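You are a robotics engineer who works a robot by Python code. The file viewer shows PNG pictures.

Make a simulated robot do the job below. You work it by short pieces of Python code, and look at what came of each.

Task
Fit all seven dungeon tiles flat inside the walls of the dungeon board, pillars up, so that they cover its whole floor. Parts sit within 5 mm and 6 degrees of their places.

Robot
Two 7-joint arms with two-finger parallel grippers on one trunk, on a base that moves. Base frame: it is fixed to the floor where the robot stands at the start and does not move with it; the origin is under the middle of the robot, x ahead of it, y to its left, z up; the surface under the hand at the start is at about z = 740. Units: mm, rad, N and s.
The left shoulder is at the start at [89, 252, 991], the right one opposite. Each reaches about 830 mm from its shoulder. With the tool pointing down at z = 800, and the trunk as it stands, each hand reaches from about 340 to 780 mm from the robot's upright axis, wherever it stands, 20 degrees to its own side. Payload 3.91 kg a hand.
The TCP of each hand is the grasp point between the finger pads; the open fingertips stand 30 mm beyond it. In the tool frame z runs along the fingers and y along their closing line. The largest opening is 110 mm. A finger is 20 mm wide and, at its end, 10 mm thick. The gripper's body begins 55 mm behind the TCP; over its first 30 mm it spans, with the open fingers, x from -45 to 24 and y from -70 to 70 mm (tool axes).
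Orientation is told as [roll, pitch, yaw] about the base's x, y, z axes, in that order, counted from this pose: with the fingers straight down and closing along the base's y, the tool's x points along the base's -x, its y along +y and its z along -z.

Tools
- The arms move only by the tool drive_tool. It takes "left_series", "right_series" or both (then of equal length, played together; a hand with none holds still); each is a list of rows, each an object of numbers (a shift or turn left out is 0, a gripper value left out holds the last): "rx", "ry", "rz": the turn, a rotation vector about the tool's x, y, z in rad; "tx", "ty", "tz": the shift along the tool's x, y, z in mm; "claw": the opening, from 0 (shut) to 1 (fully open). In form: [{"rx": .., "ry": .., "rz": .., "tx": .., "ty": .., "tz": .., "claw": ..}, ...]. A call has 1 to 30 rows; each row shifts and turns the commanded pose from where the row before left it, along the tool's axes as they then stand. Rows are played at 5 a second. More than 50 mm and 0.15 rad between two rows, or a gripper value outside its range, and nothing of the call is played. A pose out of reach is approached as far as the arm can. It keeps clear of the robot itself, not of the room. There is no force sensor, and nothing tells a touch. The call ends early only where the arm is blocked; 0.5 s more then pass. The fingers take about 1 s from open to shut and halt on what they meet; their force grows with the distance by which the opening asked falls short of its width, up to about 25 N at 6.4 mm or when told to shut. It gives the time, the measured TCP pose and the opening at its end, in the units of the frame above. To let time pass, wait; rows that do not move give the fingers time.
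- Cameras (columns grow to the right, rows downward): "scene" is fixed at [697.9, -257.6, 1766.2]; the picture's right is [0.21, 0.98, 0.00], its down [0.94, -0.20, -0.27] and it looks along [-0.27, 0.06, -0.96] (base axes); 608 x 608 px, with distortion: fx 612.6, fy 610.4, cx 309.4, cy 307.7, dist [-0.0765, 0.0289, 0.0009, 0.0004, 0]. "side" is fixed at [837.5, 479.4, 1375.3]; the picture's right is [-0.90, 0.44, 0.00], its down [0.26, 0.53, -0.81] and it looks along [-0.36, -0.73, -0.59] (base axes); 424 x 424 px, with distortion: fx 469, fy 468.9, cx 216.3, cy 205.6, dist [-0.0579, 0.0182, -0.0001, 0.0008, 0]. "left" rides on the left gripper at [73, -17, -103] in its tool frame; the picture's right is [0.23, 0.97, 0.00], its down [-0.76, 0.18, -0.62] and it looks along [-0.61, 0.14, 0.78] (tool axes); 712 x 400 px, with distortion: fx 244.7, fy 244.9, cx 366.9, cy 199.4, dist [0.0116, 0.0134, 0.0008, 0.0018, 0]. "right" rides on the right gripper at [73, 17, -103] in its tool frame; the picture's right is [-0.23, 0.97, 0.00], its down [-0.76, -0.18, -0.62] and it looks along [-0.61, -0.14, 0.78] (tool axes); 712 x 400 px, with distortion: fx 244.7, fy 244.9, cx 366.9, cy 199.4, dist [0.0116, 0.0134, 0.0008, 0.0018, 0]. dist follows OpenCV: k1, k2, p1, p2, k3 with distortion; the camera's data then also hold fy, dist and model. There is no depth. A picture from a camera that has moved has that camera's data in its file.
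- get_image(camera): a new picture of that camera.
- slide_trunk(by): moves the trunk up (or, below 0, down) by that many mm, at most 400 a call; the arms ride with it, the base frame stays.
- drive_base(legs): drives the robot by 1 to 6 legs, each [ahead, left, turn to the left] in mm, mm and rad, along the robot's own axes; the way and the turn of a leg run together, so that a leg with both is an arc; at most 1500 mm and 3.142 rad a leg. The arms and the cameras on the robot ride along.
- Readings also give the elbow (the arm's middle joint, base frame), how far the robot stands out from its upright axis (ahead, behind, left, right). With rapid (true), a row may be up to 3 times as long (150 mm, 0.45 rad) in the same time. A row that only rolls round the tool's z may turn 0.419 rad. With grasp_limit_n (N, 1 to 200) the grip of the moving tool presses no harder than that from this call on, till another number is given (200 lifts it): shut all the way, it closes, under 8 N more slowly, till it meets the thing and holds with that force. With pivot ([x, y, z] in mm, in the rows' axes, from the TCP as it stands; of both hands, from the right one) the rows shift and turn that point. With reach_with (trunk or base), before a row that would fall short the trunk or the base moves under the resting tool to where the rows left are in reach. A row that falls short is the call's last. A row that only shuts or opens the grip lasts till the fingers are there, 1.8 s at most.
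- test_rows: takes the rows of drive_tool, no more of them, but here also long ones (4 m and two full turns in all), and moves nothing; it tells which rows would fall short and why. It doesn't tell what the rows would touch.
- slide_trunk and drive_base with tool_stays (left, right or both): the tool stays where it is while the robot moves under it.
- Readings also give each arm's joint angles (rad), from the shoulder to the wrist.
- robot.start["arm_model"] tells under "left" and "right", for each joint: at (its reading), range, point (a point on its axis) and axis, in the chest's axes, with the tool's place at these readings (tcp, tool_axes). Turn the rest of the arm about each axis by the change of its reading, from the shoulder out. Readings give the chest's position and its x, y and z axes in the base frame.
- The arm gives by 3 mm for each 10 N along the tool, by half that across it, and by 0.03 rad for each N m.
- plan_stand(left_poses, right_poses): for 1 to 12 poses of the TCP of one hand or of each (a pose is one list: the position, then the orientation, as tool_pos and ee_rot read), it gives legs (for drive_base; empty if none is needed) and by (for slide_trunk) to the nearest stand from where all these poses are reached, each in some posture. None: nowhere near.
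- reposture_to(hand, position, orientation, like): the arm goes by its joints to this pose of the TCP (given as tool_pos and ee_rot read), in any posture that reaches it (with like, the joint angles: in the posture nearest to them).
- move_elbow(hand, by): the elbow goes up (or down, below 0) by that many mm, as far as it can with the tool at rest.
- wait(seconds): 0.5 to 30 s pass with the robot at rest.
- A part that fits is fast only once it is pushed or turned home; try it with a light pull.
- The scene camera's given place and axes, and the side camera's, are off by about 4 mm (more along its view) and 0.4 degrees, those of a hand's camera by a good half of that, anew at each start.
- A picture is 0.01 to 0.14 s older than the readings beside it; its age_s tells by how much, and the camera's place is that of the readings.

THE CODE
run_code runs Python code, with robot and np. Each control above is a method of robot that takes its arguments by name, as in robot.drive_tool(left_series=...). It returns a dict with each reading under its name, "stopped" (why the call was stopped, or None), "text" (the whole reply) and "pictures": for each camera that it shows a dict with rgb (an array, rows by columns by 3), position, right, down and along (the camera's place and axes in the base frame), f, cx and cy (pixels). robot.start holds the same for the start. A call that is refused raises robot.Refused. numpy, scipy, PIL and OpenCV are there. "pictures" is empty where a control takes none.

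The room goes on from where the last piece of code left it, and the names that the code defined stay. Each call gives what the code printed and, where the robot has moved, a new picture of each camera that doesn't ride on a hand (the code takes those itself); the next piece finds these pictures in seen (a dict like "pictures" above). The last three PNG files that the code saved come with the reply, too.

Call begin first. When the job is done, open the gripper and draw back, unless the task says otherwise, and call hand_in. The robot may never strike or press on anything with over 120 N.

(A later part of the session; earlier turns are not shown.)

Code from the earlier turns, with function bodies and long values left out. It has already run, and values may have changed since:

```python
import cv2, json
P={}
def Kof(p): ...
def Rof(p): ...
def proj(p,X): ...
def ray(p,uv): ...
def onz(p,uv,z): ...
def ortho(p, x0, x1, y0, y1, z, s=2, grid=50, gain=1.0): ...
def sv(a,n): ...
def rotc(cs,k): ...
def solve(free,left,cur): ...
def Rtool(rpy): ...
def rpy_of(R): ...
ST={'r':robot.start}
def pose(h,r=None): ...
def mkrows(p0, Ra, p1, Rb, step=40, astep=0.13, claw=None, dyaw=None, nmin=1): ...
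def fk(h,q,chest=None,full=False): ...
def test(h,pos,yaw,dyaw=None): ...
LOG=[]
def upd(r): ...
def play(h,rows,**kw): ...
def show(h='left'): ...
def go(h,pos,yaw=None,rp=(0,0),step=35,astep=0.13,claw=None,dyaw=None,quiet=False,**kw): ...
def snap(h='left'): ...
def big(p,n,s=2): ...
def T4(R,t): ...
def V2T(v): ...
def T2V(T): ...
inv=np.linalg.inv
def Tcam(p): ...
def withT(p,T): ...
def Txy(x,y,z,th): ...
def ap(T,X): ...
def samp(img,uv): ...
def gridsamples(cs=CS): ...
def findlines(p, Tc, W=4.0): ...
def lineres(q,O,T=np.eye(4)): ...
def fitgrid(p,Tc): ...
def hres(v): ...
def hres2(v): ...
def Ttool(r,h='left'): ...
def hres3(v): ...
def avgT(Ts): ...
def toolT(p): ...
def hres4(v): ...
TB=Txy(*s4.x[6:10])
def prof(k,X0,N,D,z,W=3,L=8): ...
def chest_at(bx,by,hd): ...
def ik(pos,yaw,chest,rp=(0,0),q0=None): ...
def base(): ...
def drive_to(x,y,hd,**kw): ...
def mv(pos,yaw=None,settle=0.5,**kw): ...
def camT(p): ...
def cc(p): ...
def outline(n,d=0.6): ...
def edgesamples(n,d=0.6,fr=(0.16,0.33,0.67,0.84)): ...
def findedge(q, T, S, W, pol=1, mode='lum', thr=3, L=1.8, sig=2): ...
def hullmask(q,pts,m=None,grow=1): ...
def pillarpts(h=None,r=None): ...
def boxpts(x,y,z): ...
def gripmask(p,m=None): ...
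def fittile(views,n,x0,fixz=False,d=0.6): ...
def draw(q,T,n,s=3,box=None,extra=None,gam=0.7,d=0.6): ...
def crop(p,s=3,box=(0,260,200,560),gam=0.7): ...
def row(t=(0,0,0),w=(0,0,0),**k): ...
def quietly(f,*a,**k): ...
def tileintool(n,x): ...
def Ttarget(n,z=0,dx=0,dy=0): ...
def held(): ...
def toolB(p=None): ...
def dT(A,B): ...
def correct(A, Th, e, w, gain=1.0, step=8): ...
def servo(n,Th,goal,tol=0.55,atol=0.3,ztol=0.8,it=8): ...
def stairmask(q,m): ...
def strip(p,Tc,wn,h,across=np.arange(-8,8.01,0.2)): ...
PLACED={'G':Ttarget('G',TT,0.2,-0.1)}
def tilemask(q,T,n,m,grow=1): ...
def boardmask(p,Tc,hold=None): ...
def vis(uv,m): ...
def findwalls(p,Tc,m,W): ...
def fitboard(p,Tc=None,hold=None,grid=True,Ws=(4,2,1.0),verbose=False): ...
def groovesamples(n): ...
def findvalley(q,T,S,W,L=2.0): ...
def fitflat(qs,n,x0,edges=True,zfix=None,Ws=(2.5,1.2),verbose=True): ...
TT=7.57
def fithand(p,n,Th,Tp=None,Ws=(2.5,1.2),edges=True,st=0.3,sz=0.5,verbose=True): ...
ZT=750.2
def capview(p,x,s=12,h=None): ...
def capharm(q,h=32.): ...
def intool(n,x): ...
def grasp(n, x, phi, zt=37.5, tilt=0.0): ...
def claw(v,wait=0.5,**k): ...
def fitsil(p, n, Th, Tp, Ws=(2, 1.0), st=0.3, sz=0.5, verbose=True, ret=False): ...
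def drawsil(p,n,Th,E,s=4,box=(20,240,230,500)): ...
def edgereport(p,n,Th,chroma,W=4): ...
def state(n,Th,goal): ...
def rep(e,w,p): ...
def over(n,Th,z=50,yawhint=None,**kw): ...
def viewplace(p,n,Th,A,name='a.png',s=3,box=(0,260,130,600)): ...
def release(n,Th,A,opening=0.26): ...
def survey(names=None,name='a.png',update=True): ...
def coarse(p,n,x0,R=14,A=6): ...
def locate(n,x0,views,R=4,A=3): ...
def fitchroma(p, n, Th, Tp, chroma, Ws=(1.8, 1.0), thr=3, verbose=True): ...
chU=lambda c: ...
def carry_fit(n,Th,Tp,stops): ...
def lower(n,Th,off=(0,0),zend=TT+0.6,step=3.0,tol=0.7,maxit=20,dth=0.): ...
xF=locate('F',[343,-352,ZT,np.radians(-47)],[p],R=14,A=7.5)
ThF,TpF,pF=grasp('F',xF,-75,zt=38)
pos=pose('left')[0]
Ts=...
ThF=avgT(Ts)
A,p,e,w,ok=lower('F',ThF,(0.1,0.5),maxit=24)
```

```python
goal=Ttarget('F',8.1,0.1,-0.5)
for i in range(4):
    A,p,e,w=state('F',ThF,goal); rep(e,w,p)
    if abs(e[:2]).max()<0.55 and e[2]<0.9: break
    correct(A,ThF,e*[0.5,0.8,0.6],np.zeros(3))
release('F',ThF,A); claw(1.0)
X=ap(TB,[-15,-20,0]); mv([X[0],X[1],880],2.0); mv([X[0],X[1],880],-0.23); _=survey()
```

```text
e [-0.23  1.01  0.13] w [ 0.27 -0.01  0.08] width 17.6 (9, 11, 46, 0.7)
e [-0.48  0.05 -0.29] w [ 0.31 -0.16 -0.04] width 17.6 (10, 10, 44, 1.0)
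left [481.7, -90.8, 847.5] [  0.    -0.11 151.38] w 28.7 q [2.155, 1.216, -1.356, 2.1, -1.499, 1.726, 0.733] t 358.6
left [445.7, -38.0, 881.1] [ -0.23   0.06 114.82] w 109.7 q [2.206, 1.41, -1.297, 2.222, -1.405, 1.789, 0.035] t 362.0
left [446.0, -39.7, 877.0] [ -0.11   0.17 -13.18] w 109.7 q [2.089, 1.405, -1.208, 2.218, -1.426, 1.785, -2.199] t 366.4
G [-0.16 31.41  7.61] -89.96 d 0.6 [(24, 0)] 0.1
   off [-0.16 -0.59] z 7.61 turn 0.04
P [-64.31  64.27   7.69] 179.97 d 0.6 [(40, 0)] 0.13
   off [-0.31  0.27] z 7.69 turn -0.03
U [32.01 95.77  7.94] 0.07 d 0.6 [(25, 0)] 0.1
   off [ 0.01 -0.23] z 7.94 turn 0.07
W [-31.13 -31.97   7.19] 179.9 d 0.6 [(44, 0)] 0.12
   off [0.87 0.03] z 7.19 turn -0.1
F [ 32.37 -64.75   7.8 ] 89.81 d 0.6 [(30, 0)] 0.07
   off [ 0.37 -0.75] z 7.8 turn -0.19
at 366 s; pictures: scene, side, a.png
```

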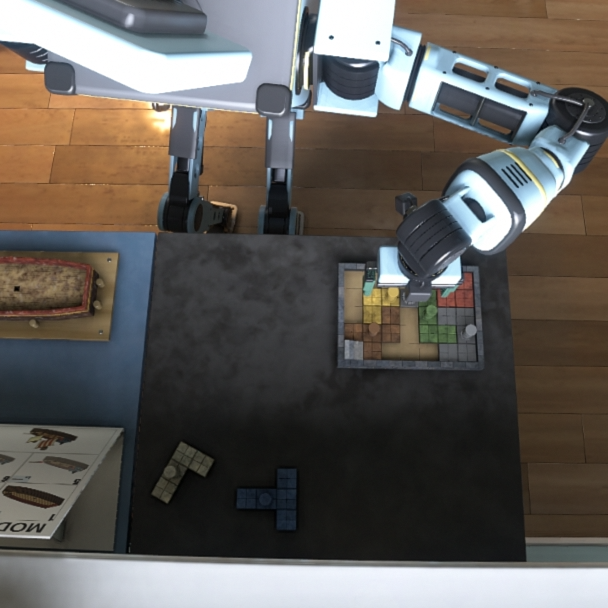

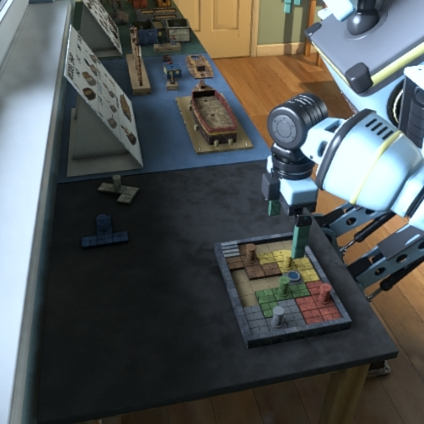

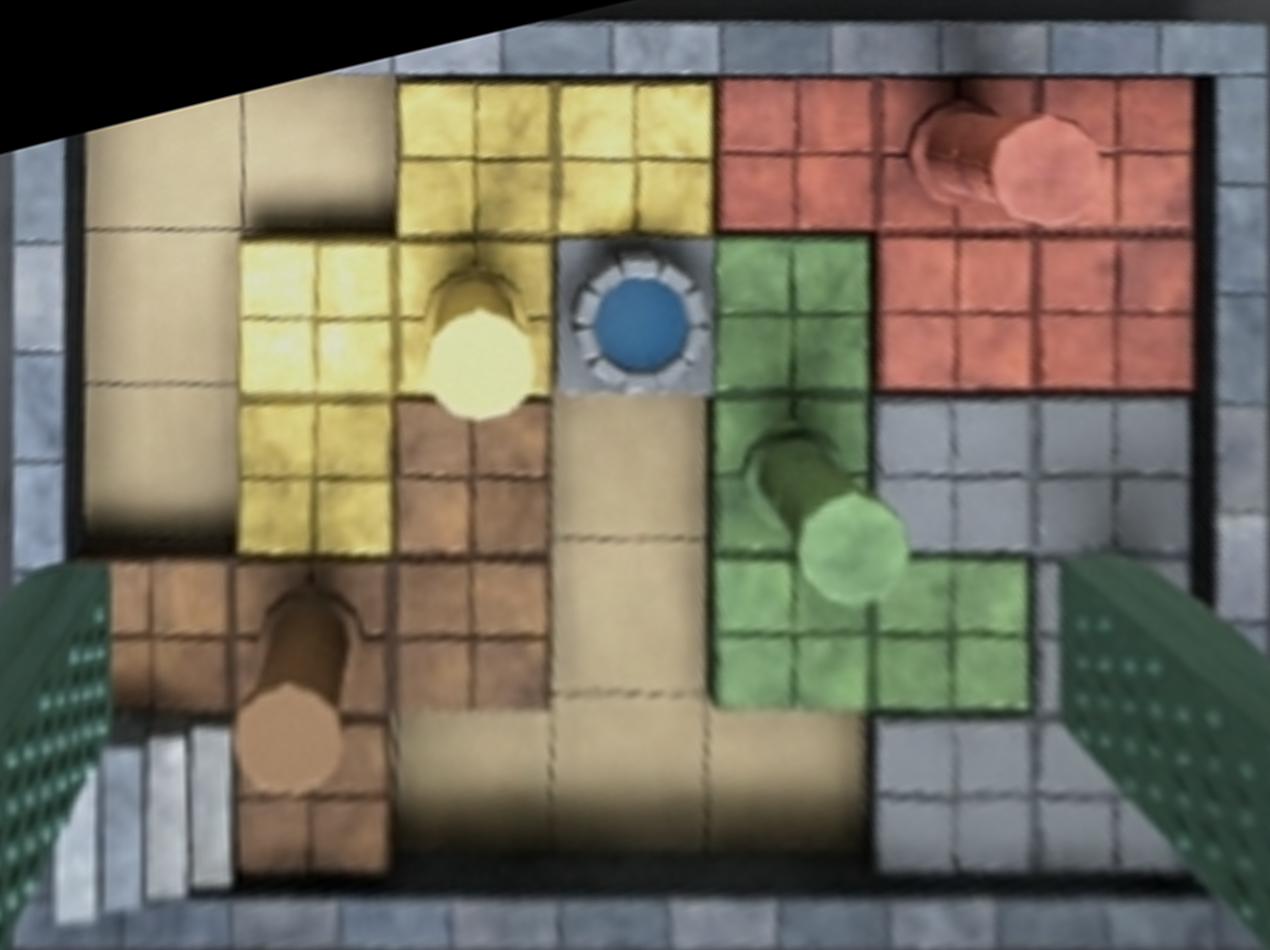

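```python
PLACED['F']=Ttarget('F',TT,0.0,-0.7)
mv([470,-120,930],-0.23)
drive_to(10,-330,-0.45)
p0,Ra=pose('left'); rows=mkrows(p0,Ra,np.array([690,-315,850.]),Rtool([0,-0.21,-0.47]),step=60,astep=0.3)+[row((0,0,30)),row((0,0,33))]
print(robot.test_rows(left_series=rows)['text'])
mv([680,-312,855],-0.47,rp=(0,-0.21),step=25); p=snap()
xT=locate('T',[712,-324,ZT,np.radians(-12)],[p],R=14,A=7.5)
sv(draw(cc(p),Txy(*xT),'T',box=(0,230,200,560)),'a.png'); capharm(withT(p,inv(Txy(*xT))@camT(p))); big(p,'b.png')
```

```text
left [469.5, -121.6, 930.6] [ -0.11   0.17 -13.12] w 109.7 q [2.231, 1.086, -1.206, 2.056, -1.363, 1.909, -2.018] t 368.0
STOPPED: stopped in leg 1: the robot was blocked (the scanner: something stands in the base's way); the commanded pose is now the measured one
base [ -23.7  -292.6    -0.34] [498.0, 321.0, 607.0, 588.0]
left [499.8, -156.2, 931.2] [ -0.11   0.17 -13.12] w 109.7 q [2.231, 1.086, -1.206, 2.056, -1.363, 1.909, -2.018] t 371.7
every row is in reach
left [679.3, -311.1, 852.7] [  0.29 -11.69 -26.7 ] w 109.7 q [2.183, 0.574, -1.396, 1.321, -1.749, 1.562, -2.531] t 374.9
T [ 708.42 -320.35  750.41] -12.73 d 0.71 [(46, 88)] 0.17
R 10.11 c [-0.02  0.02] {8: (np.float64(0.1), -2), 9: (np.float64(0.043), 11), 10: (np.float64(0.112), -16), 11: (np.float64(0.065), -9), 12: (np.float64(0.037), 6), 14: (np.float64(0.058), -1), 16: (np.float64(0.017), 11)}
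at 375 s; pictures: scene, side, a.png, b.png
```

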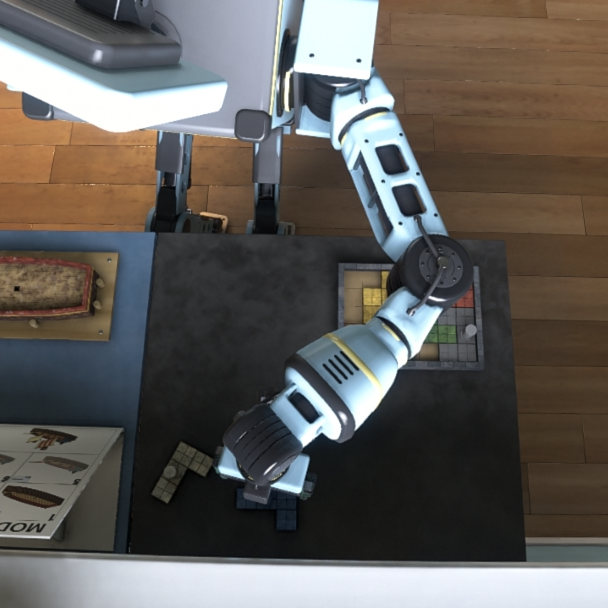

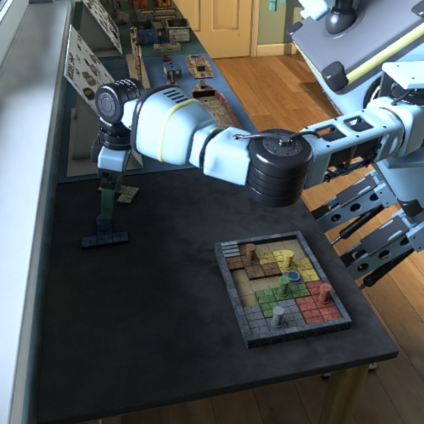

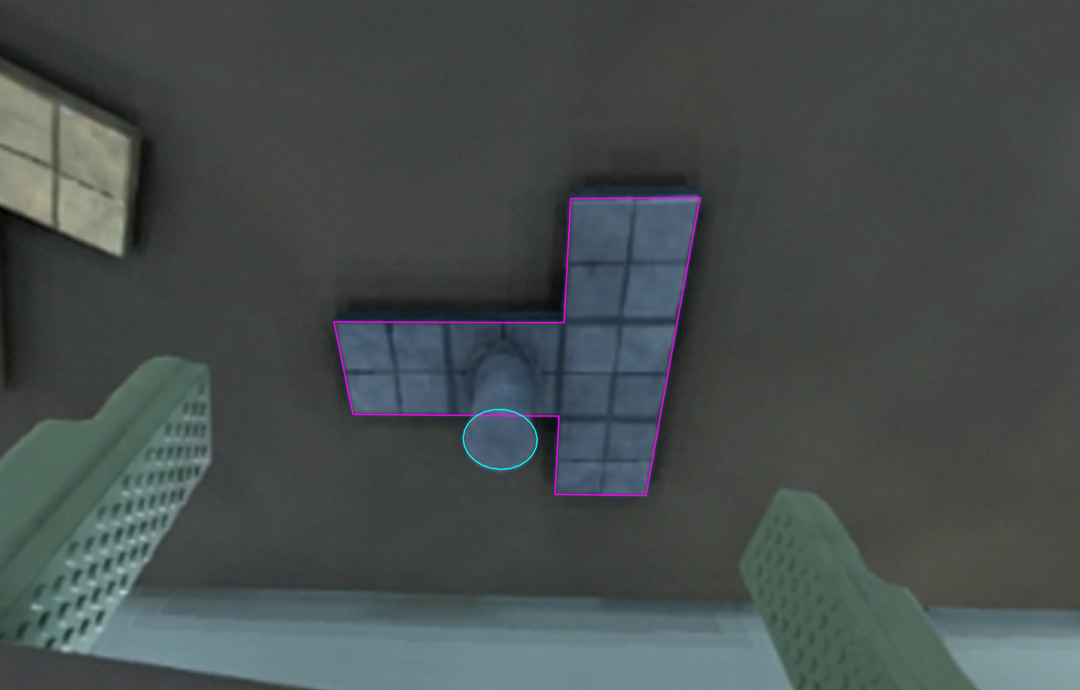

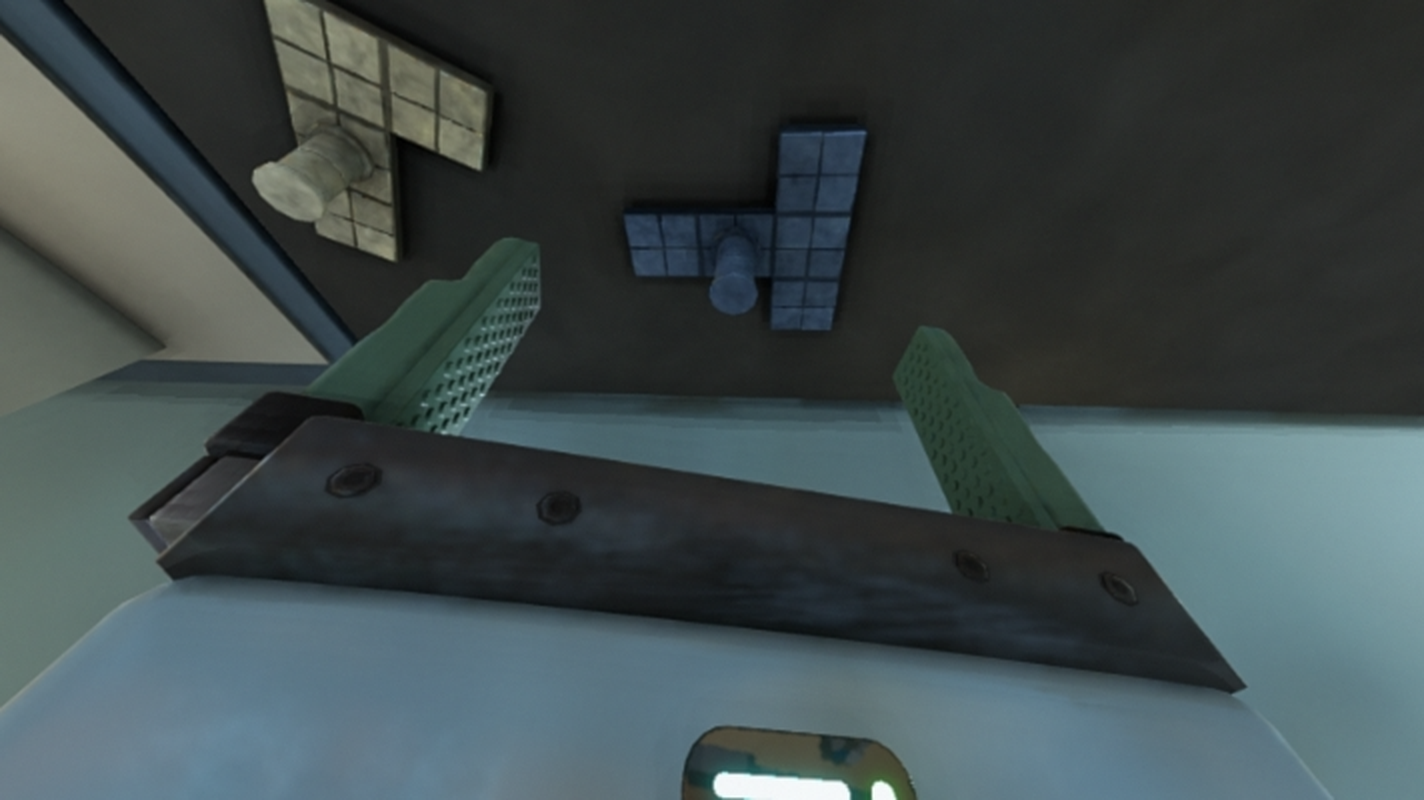

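```python
p0,Ra=pose('left'); rows=mkrows(p0,Ra,np.array([709,-320,820.]),Rtool([0,-0.21,-0.484]),step=30)+mkrows(np.array([709,-320,820.]),Rtool([0,-0.21,-0.484]),np.array([709,-320,786.]),Rtool([0,-0.21,-0.484]))
t=robot.test_rows(left_series=rows)['text']; print(t)
if 'every row' in t: ThT,TpT,pT=grasp('T',xT,15,zt=38,tilt=0.21)
```

```text
every row is in reach
 off [-19.05   4.4   37.96] [0.25 0.2  0.91]
 off [1.66 1.25 0.35] [ 0.06  0.06 -0.08]
 off [-0.55 -0.37 -0.09] [-0.15 -0.39  0.01]
 off [ 6.11 -0.38 31.24] [-0.15 -0.39  0.01]
 off [-0.19 -0.97 -0.06] [0.07 0.03 0.05]
 off [ 0.18  0.24 -0.13] [0.14 0.08 0.07]
width 17.5
in hand [ 3.62  0.05 37.6 ] [ 2.85 10.66 15.04] n 22 61 d 0.75 res 0.22
in hand [ 3.48  0.14 37.8 ] [ 2.62 10.25 14.89] n 22 61 d 0.68 res 0.22
in hand [ 3.55  0.05 37.77] [ 2.8  10.39 14.95] n 22 61 d 0.7 res 0.25
left [706.8, -318.2, 800.2] [  0.06 -12.03 -27.79] w 17.5 q [2.108, 0.51, -1.419, 1.168, -1.791, 1.452, -2.63] t 387.3
in hand [ 3.64 -0.01 37.69] [ 2.92 10.76 15.05] n 22 61 d 0.71 res 0.24
at 387 s; pictures: scene, side, a.png
```

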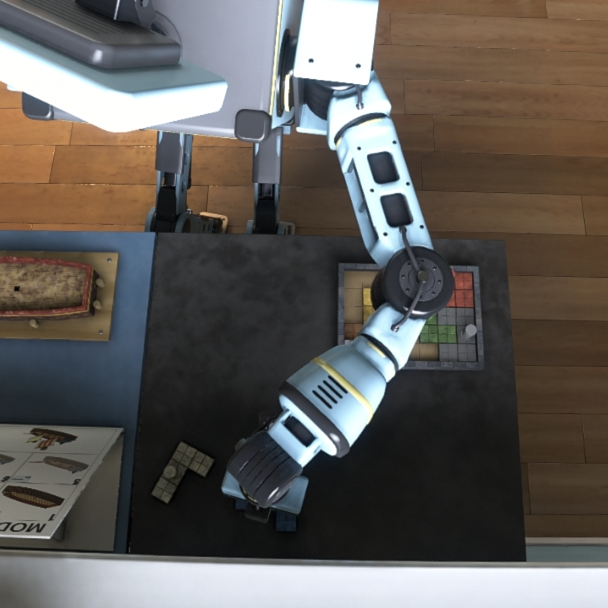

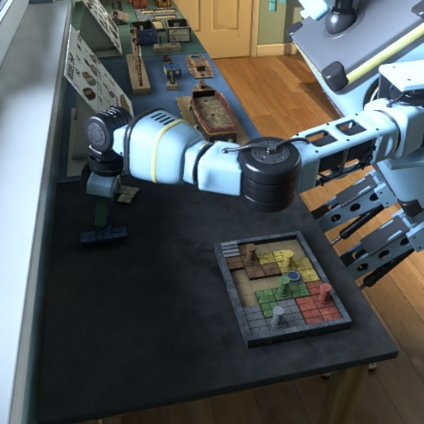

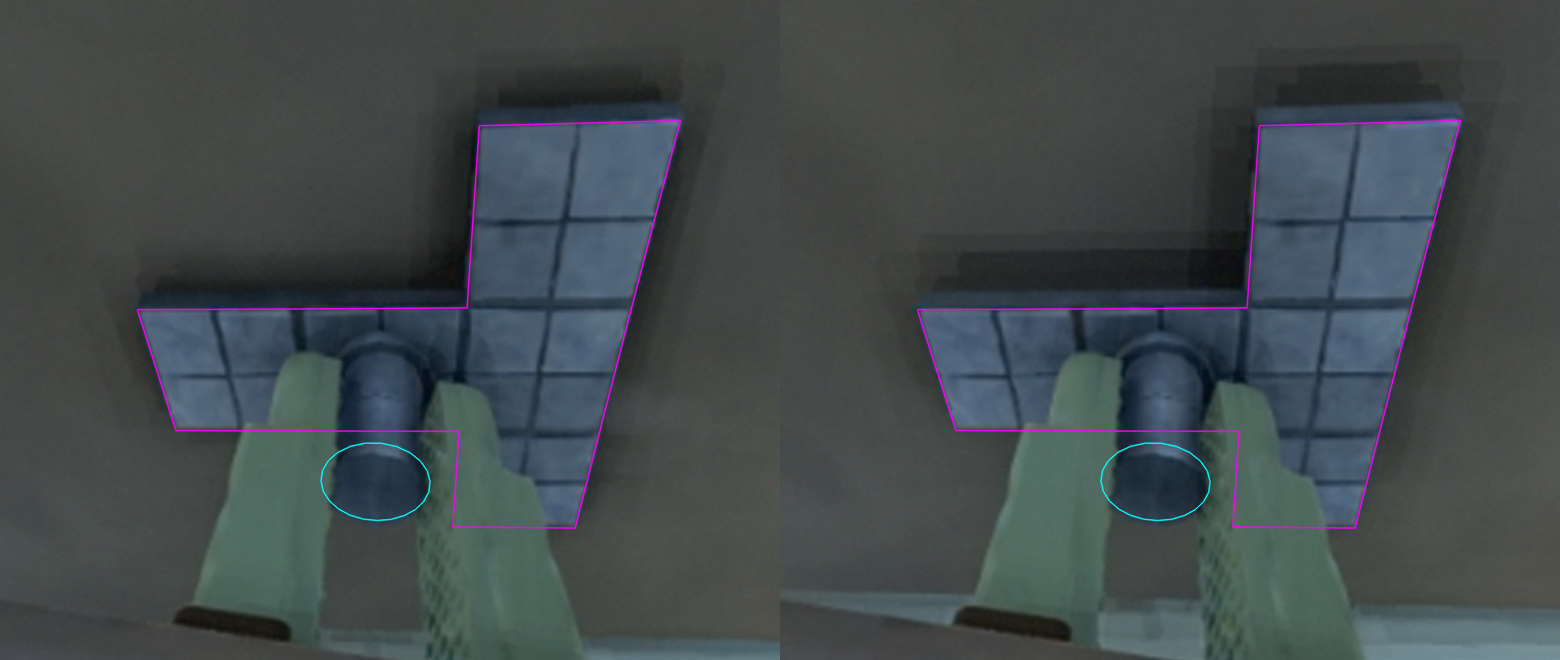

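```python
RP=(0,-0.21)
mv([690,-315,830],rp=RP,step=10); held()
Ts=[fithand(pT,'T',ThT,TpT,st=0.1,sz=0.4)]
for pos,yaw in [([600,-280,853],-0.4),([560,-260,853],0.9),([560,-260,853],2.0),([560,-260,853],3.1),([550,-250,853],4.2)]:
    mv(pos,yaw,rp=RP,step=15,astep=0.1); held(); p=snap(); Ts.append(fithand(p,'T',ThT,TpT,st=0.1,sz=0.4))
print('pre',TpT[:3,3].round(2)); ThT=avgT(Ts); print(ThT[:3,3].round(2))
over('T',ThT,58); held(); p=snap(); fithand(p,'T',ThT,ThT,edges=False,st=0.1)
A,p,e,w=state('T',ThT,Ttarget('T',58)); rep(e,w,p); viewplace(p,'T',ThT,A,'a.png')
```

```text
left [689.3, -316.1, 829.5] [  0.06 -12.03 -27.79] w 17.5 q [2.147, 0.548, -1.403, 1.267, -1.77, 1.511, -2.574] t 388.9
in hand [ 3.79 -0.09 37.65] [ 3.06 11.55 15.27] n 22 61 d 0.71 res 0.26
left [600.1, -278.4, 853.9] [  0.06 -12.03 -22.69] w 17.5 q [2.154, 0.764, -1.382, 1.745, -1.742, 1.602, -2.234] t 391.3
in hand [ 3.62  0.04 37.26] [ 2.85 11.7  14.94] n 22 61 d 0.98 res 0.33
left [559.8, -260.1, 852.2] [ -0.46 -12.03  51.34] w 17.5 q [2.265, 0.721, -1.527, 1.819, -1.66, 1.782, -0.826] t 394.9
in hand [ 3.55 -0.29 37.43] [ 2.95 11.7  15.08] n 22 61 d 0.99 res 0.2
left [559.2, -260.5, 852.5] [  0.46 -11.97 114.48] w 17.5 q [2.33, 0.667, -1.634, 1.632, -1.424, 1.791, 0.169] t 398.2
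in hand [ 4.03 -0.39 37.4 ] [ 2.94 11.66 15.22] n 23 61 d 0.92 res 0.17
left [558.9, -260.1, 851.9] [ -0.23 -12.32 177.73] w 17.5 q [2.33, 0.731, -1.649, 1.597, -1.276, 1.669, 1.175] t 401.4
in hand [ 4.38 -0.07 37.17] [ 2.88 11.71 15.2 ] n 22 61 d 1.07 res 0.19
left [552.0, -251.0, 854.1] [  -0.06  -11.97 -119.46] w 17.5 q [2.36, 0.892, -1.669, 1.791, -1.309, 1.44, 2.286] t 404.8
in hand [ 4.26  0.22 36.88] [ 2.99 11.52 15.28] n 22 61 d 1.04 res 0.16
pre [ 3.93  0.24 37.47]
[ 3.94 -0.1  37.3 ]
left [497.5, -25.6, 847.7] [   0.4   -11.75 -118.14] w 17.5 q [2.351, 1.562, -1.592, 2.054, -1.318, 1.604, 1.934] t 409.3
in hand [ 4.    0.26 36.57] [ 3.05 11.58 15.54] n 22 0 d 0.83 res 0.09
e [-1.1  -0.96 -0.6 ] w [ 0.05 -0.24  0.25] width 17.5 (3, 10, 38, 0.36)
at 409 s; pictures: scene, side, a.png
```

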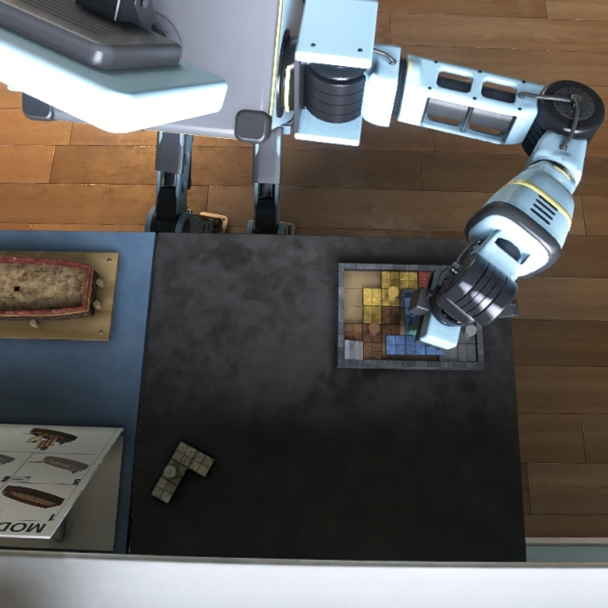

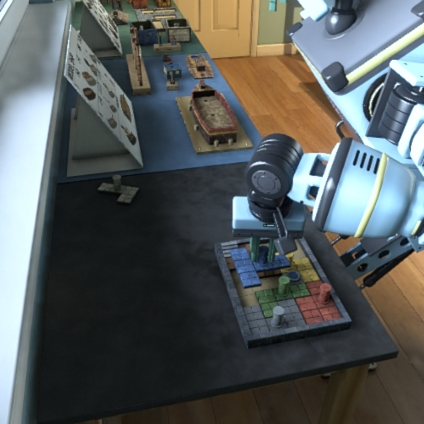

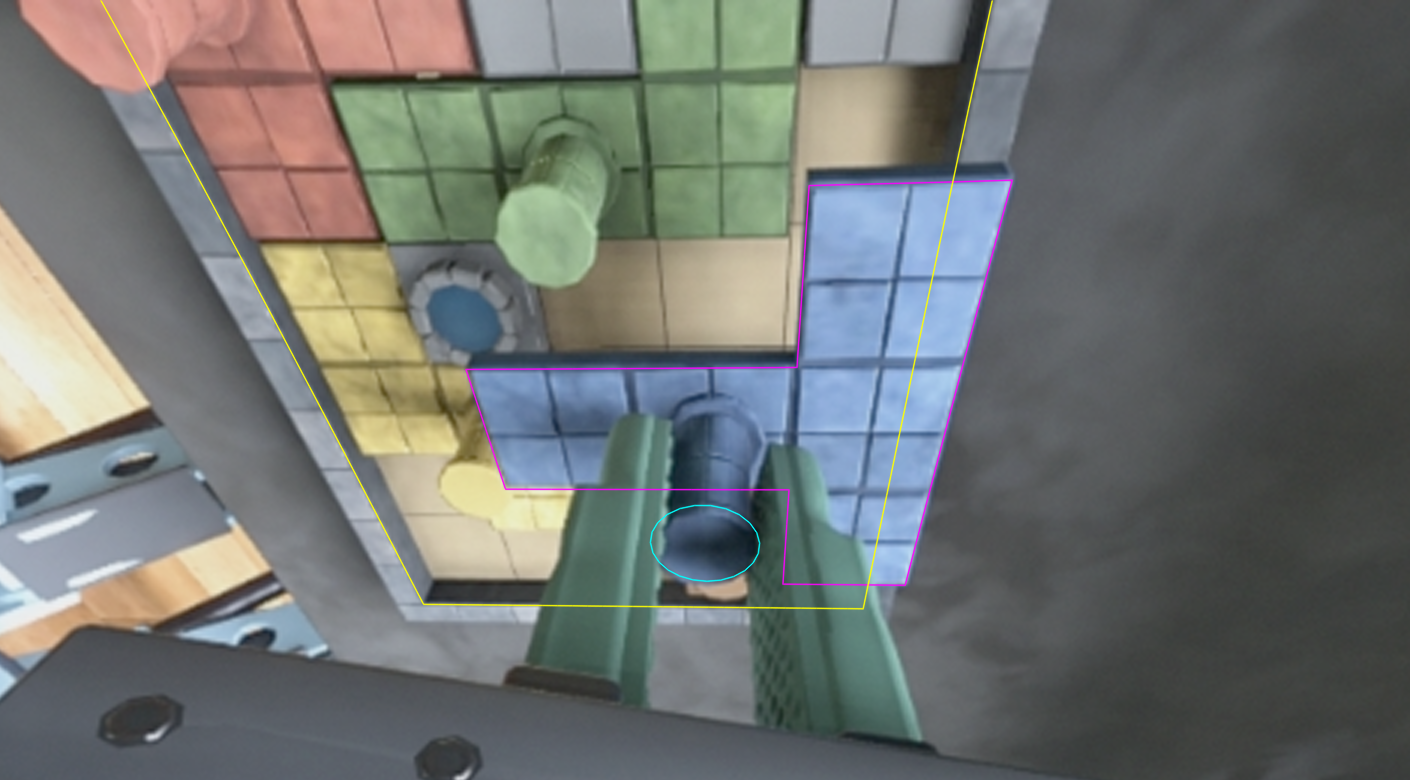

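```python
A,p,e,w,ok=servo('T',ThT,Ttarget('T',25,0,-0.65),tol=0.55,ztol=1.5)
viewplace(p,'T',ThT,A,'a.png')
if ok:
    A,p,e,w,ok=lower('T',ThT,(0,-0.65),maxit=24); print(ok); fithand(p,'T',ThT,ThT,edges=False,st=1); viewplace(p,'T',ThT,A,'b.png')
```

```text
e [-1.1  -0.31 32.4 ] w [ 0.06 -0.24  0.25] width 17.5 (3, 10, 38, 0.33)
e [-0.59 -0.23 -0.83] w [ 0.13 -0.15  0.33] width 17.5 (0, 6, 36, 0.26)
e [-0.57 -0.37 -0.75] w [ 0.16 -0.16  0.29] width 17.5 (0, 6, 36, 0.22)
e [-0.64 -0.46  0.11] w [ 0.21 -0.22  0.27] width 17.5 (0, 6, 36, 0.28)
e [-0.66 -0.46  0.07] w [ 0.21 -0.21  0.27] width 17.5 (0, 6, 36, 0.3)
e [-0.12  0.44  0.09] w [ 0.12 -0.14  0.32] width 17.5 (0, 6, 36, 0.21)
e [-0.06  0.38  0.84] w [ 0.18 -0.08 -0.2 ] width 17.5 (0, 6, 36, 0.28)
e [-0.07  0.4  25.85] w [ 0.17 -0.09 -0.19] width 17.5 (0, 6, 36, 0.25)
e [ 0.03 -0.48 23.57] w [ 0.05 -0.04 -0.14] width 17.5 (0, 6, 36, 0.21)
e [-0.09 -0.63 20.44] w [ 0.16 -0.15 -0.18] width 17.5 (0, 6, 34, 0.32)
e [ 0.74 -0.34 17.44] w [ 0.18 -0.07 -0.12] width 17.5 (0, 6, 34, 0.24)
e [ 0.73 -0.43 17.51] w [ 0.19 -0.07 -0.14] width 17.5 (0, 6, 34, 0.31)
e [ 0.73 -0.49 17.52] w [ 0.19 -0.08 -0.15] width 17.5 (0, 6, 34, 0.28)
e [-0.37 -0.71 17.41] w [ 0.13 -0.26 -0.25] width 17.5 (0, 7, 34, 0.32)
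e [-0.08 -0.52 17.15] w [ 0.2  -0.   -0.23] width 17.5 (0, 6, 34, 0.24)
e [-0.29 -0.76 14.09] w [ 0.17 -0.19 -0.29] width 17.5 (0, 10, 32, 0.33)
e [-0.26 -0.72 14.16] w [ 0.16 -0.2  -0.28] width 17.5 (0, 10, 32, 0.28)
e [-0.32  0.78 13.98] w [ 0.18 -0.25 -0.22] width 17.5 (0, 10, 32, 0.3)
e [-0.35  0.74 13.94] w [ 0.18 -0.24 -0.25] width 17.5 (0, 10, 32, 0.31)
e [-0.31  0.73 13.91] w [ 0.19 -0.23 -0.26] width 17.5 (0, 10, 32, 0.32)
e [-0.24 -0.36 13.61] w [ 0.14 -0.18 -0.3 ] width 17.5 (0, 10, 32, 0.32)
e [-0.25  0.64 10.35] w [ 0.14 -0.19 -0.26] width 17.5 (0, 10, 32, 0.37)
e [-1.    0.16  8.62] w [ 0.23 -0.29 -0.22] width 17.5 (0, 10, 31, 0.35)
e [-0.92  0.13  7.55] w [ 0.15 -0.17 -0.27] width 17.5 (0, 10, 31, 0.35)
True
in hand [ 3.62  0.46 36.99] [ 2.66 10.51 15.34] n 20 0 d 0.83 res 0.07
at 431 s; pictures: scene, side, a.png, b.png
```

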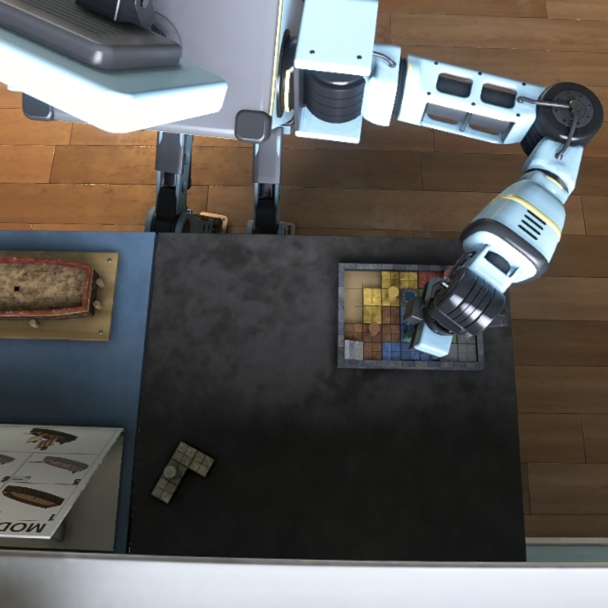

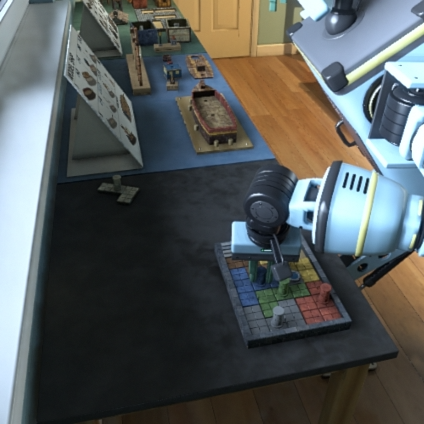

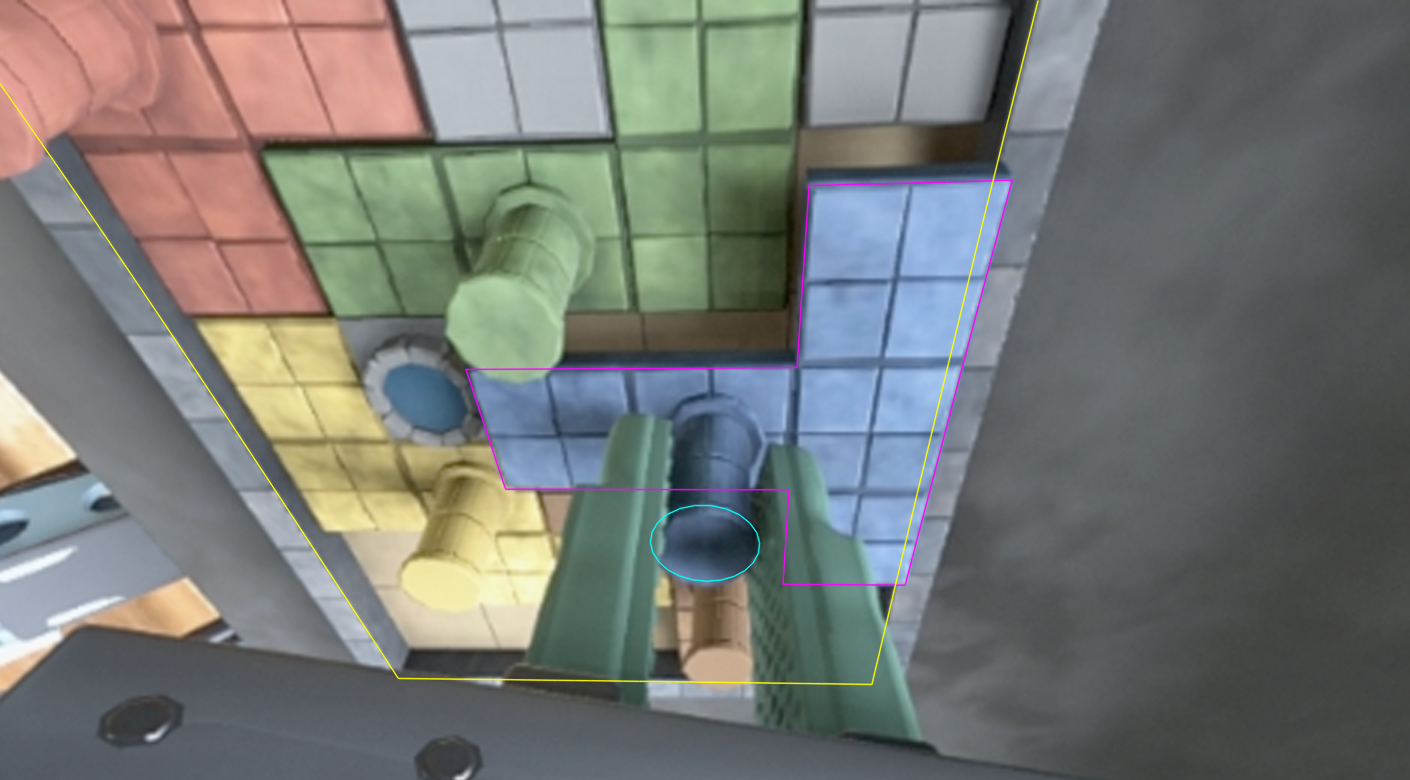

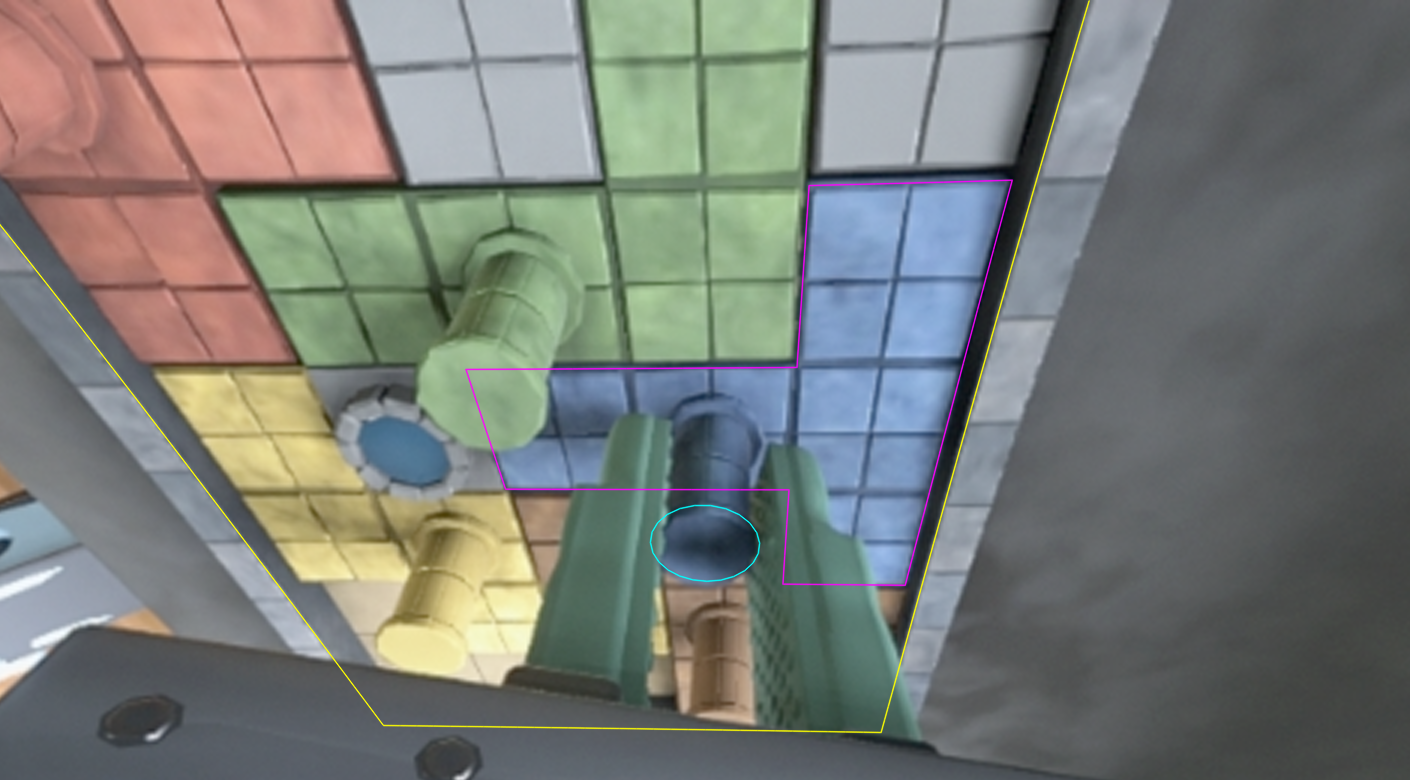

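```python
release('T',ThT,A,opening=0.23)
pos=pose('left')[0]; mv([pos[0],pos[1],885],rp=RP); claw(1.0)
X=ap(TB,[-10,-10,0]); mv([X[0],X[1],885],2.0); mv([X[0],X[1],885],-0.23); _=survey()
sv(cv2.resize(P['scene']['rgb'][400:570,0:230],None,fx=5,fy=5,interpolation=cv2.INTER_CUBIC),'b.png')
sv(cv2.resize((255*(P['side']['rgb'][10:210,40:200]/255.)**0.7).astype(np.uint8),None,fx=5,fy=5,interpolation=cv2.INTER_CUBIC),'c.png')
```

```text
left [498.2, -24.4, 844.9] [   0.4  -11.8 -118.6] w 25.3 q [2.297, 1.562, -1.541, 2.051, -1.319, 1.604, 1.922] t 433.7
left [497.9, -26.4, 885.9] [   0.29  -11.8  -118.14] w 25.3 q [2.342, 1.539, -1.461, 2.026, -1.26, 1.71, 1.962] t 435.1
left [453.4, -28.9, 885.8] [  0.4   -0.11 114.42] w 110.0 q [2.213, 1.576, -1.283, 2.272, -1.368, 1.799, -0.08] t 441.3
left [453.5, -28.4, 885.0] [  0.23  -0.29 -13.01] w 110.0 q [2.079, 1.58, -1.152, 2.279, -1.379, 1.794, -2.304] t 445.9
G [-0.22 31.41  7.71] -90.03 d 0.6 [(27, 0)] 0.09
   off [-0.22 -0.59] z 7.71 turn -0.03
P [-64.29  64.33   7.67] 179.96 d 0.6 [(43, 0)] 0.12
   off [-0.29  0.33] z 7.67 turn -0.04
U [31.83 95.63  8.31] 0.13 d 0.6 [(38, 0)] 0.07
   off [-0.17 -0.37] z 8.31 turn 0.13
W [-31.15 -31.98   7.21] 179.85 d 0.6 [(44, 0)] 0.14
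   off [0.85 0.02] z 7.21 turn -0.15
F [ 32.51 -64.8    7.19] 89.66 d 0.6 [(29, 0)] 0.08
   off [ 0.51 -0.8 ] z 7.19 turn -0.34
T [31.65 -0.48  7.68] -90.0 d 0.6 [(35, 0)] 0.07
   off [-0.35 -0.48] z 7.68 turn 0.0
at 446 s; pictures: scene, side, a.png, b.png, c.png
```

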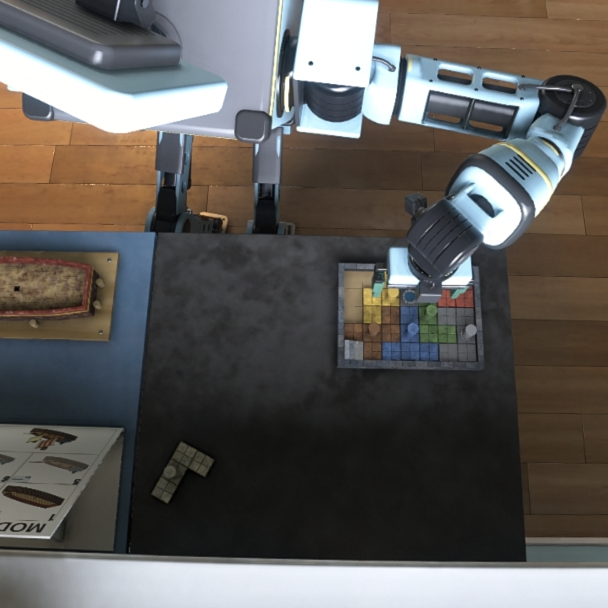

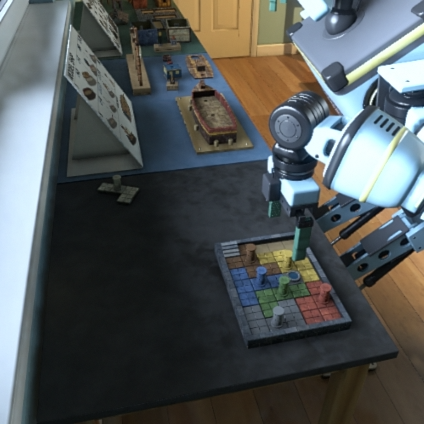

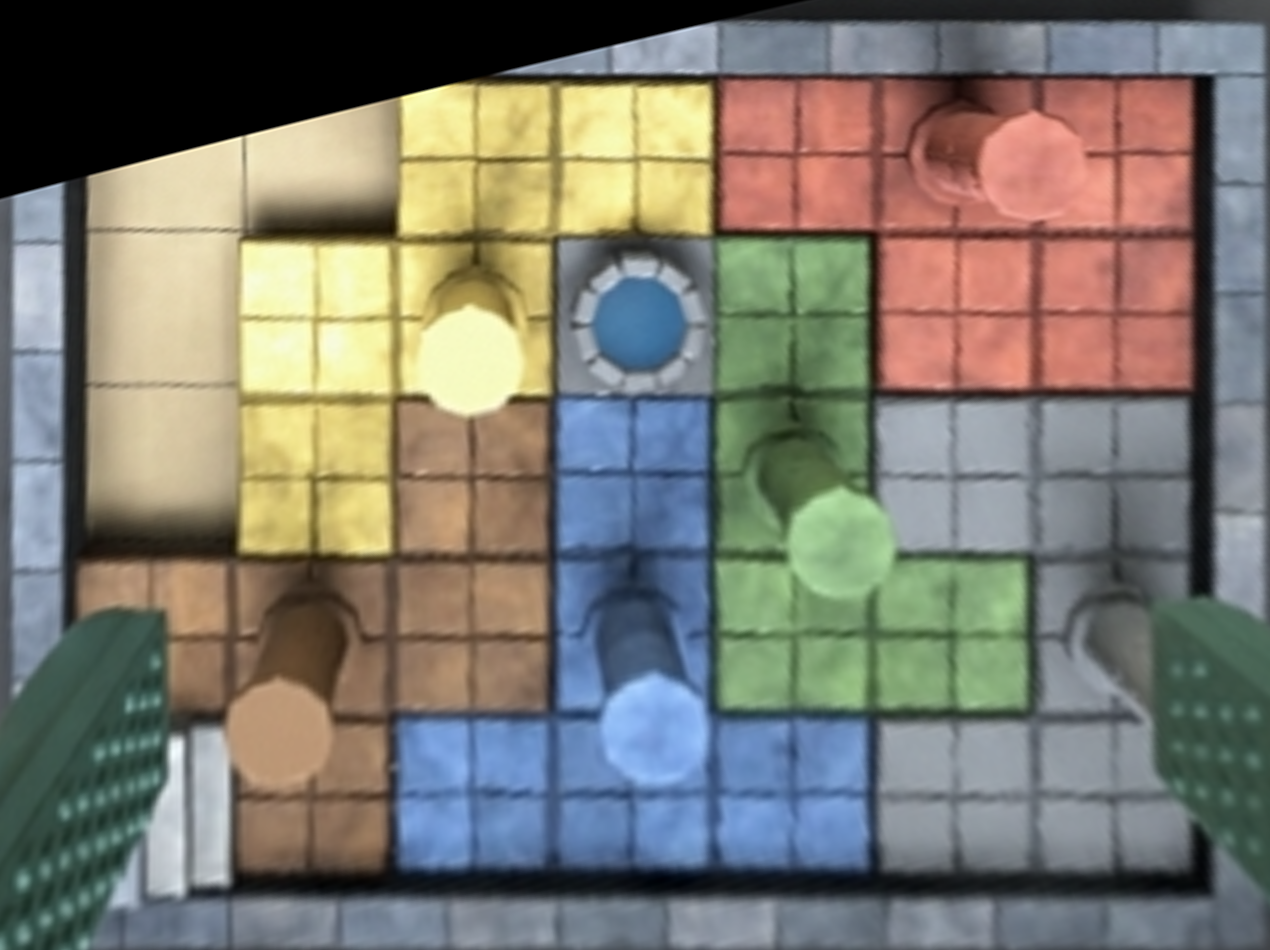

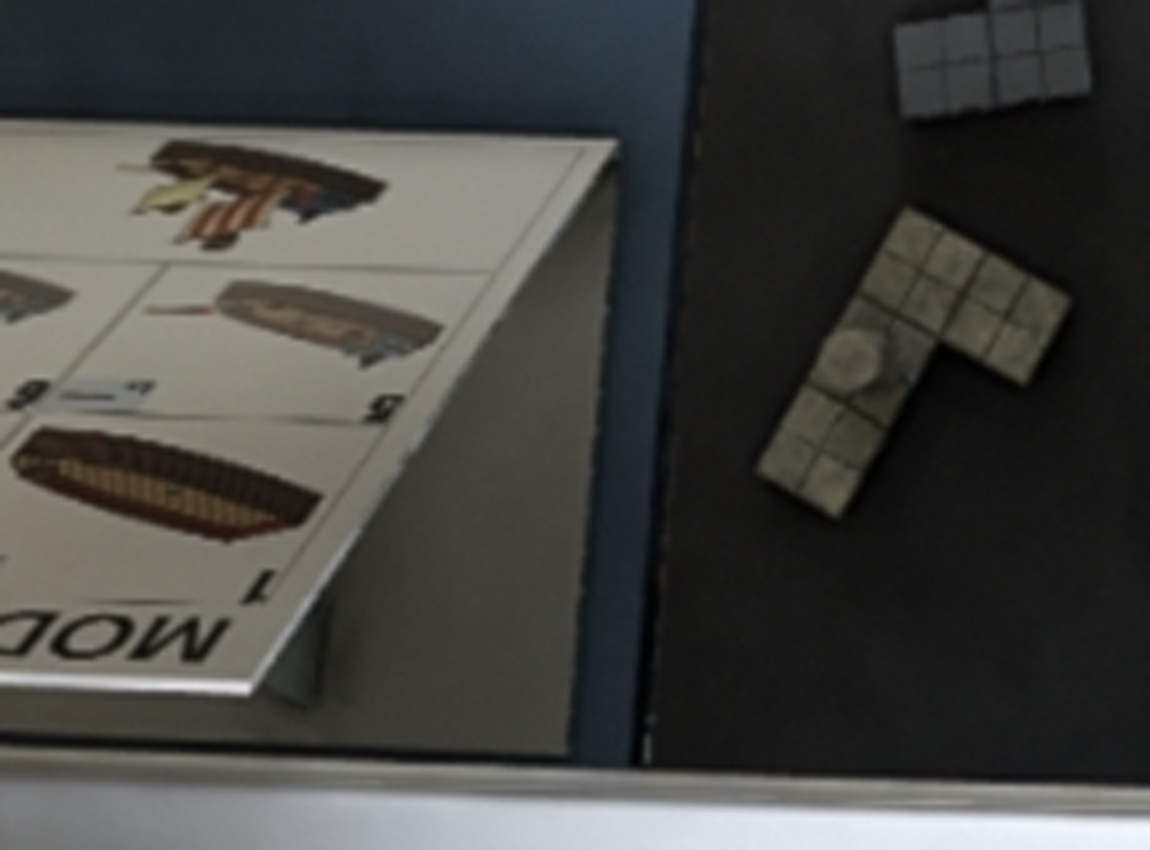

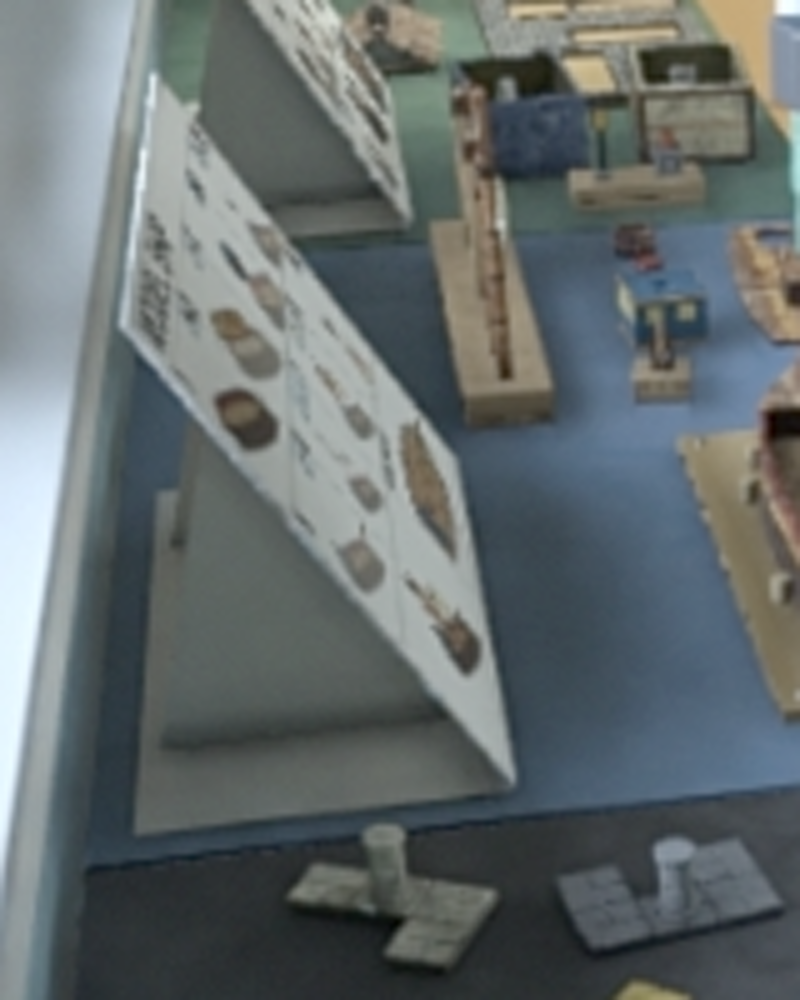

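```python
def tri(obs):
    M=np.zeros((3,3));b=np.zeros(3)
    for p_,uv in obs:
        d=ray(p_,uv)[0]; Q=np.eye(3)-np.outer(d,d); M+=Q; b+=Q@p_['position']
    return np.linalg.solve(M,b)
S0=tri([(P['scene'],(617/5-.4,400+142/5-.4)),(P['side'],(40+516/5-.4,10+785/5-.4))]); S1=tri([(P['scene'],(250/5-.4,400+690/5-.4)),(P['side'],(40+121/5-.4,10+327/5-.4))])
Bp=tri([(P['scene'],(850/5-.4,400+358/5-.4)),(P['side'],(40+385/5-.4,10+835/5-.4))])
print(S0.round(),S1.round(),'cap',Bp.round())
pTv=[p_ for p_ in LOG if p_['cam']=='left' and abs(p_['r']['left_tool_pos'][0]-679.3)<0.2][0]
xB=locate('B',[640,-458,ZT,np.radians(50)],[pTv],R=12,A=6)
lat=np.array([0.222,0.975,0]); print('lateral gap pillar-sheet',(Bp-S0)@lat,(Bp-S1)@lat)
SHEET=np.array([S0+(S1-S0)*a_-lat*b_ for a_ in np.linspace(0,1,120) for b_ in np.arange(0,120,3)])+(np.r_[xB[:2],781]-Bp)*[1,1,0]
def boxdist(X,lo_,hi_): return np.linalg.norm(np.maximum(np.maximum(np.array(lo_)-X,X-np.array(hi_)),0),axis=1).min()
for phi in(75,45,15,-15):
  for tilt in(0,0.21):
    out=[]
    for z in(788,820,850):
        T=T4(Rtool([0,-tilt,xB[3]-np.radians(phi)]),[xB[0],xB[1],z]); X=ap(inv(T),SHEET)
        out.append((round(boxdist(X,(-45,-70,-125),(28,70,-55))),round(boxdist(X,(0,-40,-135),(100,5,-85))),round(boxdist(X,(-60,-60,-250),(60,60,-125)))))
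    print(phi,tilt,'body,camera,wrist',out)
```

```text
[ 551. -544.  740.] [ 700. -576. 1002.] cap [ 638. -470.  776.]
B [ 637.13 -458.46  749.54] 50.27 d 0.77 [(29, 61)] 0.2
lateral gap pillar-sheet 91.23517714581158 89.2793802384659
75 0 body,camera,wrist [(12, 53, 19), (12, 60, 19), (12, 69, 27)]
75 0.21 body,camera,wrist [(16, 62, 29), (15, 71, 40), (20, 81, 53)]
45 0 body,camera,wrist [(15, 48, 35), (19, 53, 41), (24, 59, 46)]
45 0.21 body,camera,wrist [(12, 47, 36), (18, 54, 42), (24, 63, 48)]
15 0 body,camera,wrist [(22, 25, 22), (22, 38, 35), (22, 49, 47)]
15 0.21 body,camera,wrist [(6, 20, 19), (10, 33, 33), (13, 46, 45)]
-15 0 body,camera,wrist [(53, 0, 19), (49, 5, 19), (48, 20, 27)]
-15 0.21 body,camera,wrist [(29, 0, 0), (25, 0, 1), (23, 12, 16)]
at 446 s; pictures: none, as the robot has not moved
```

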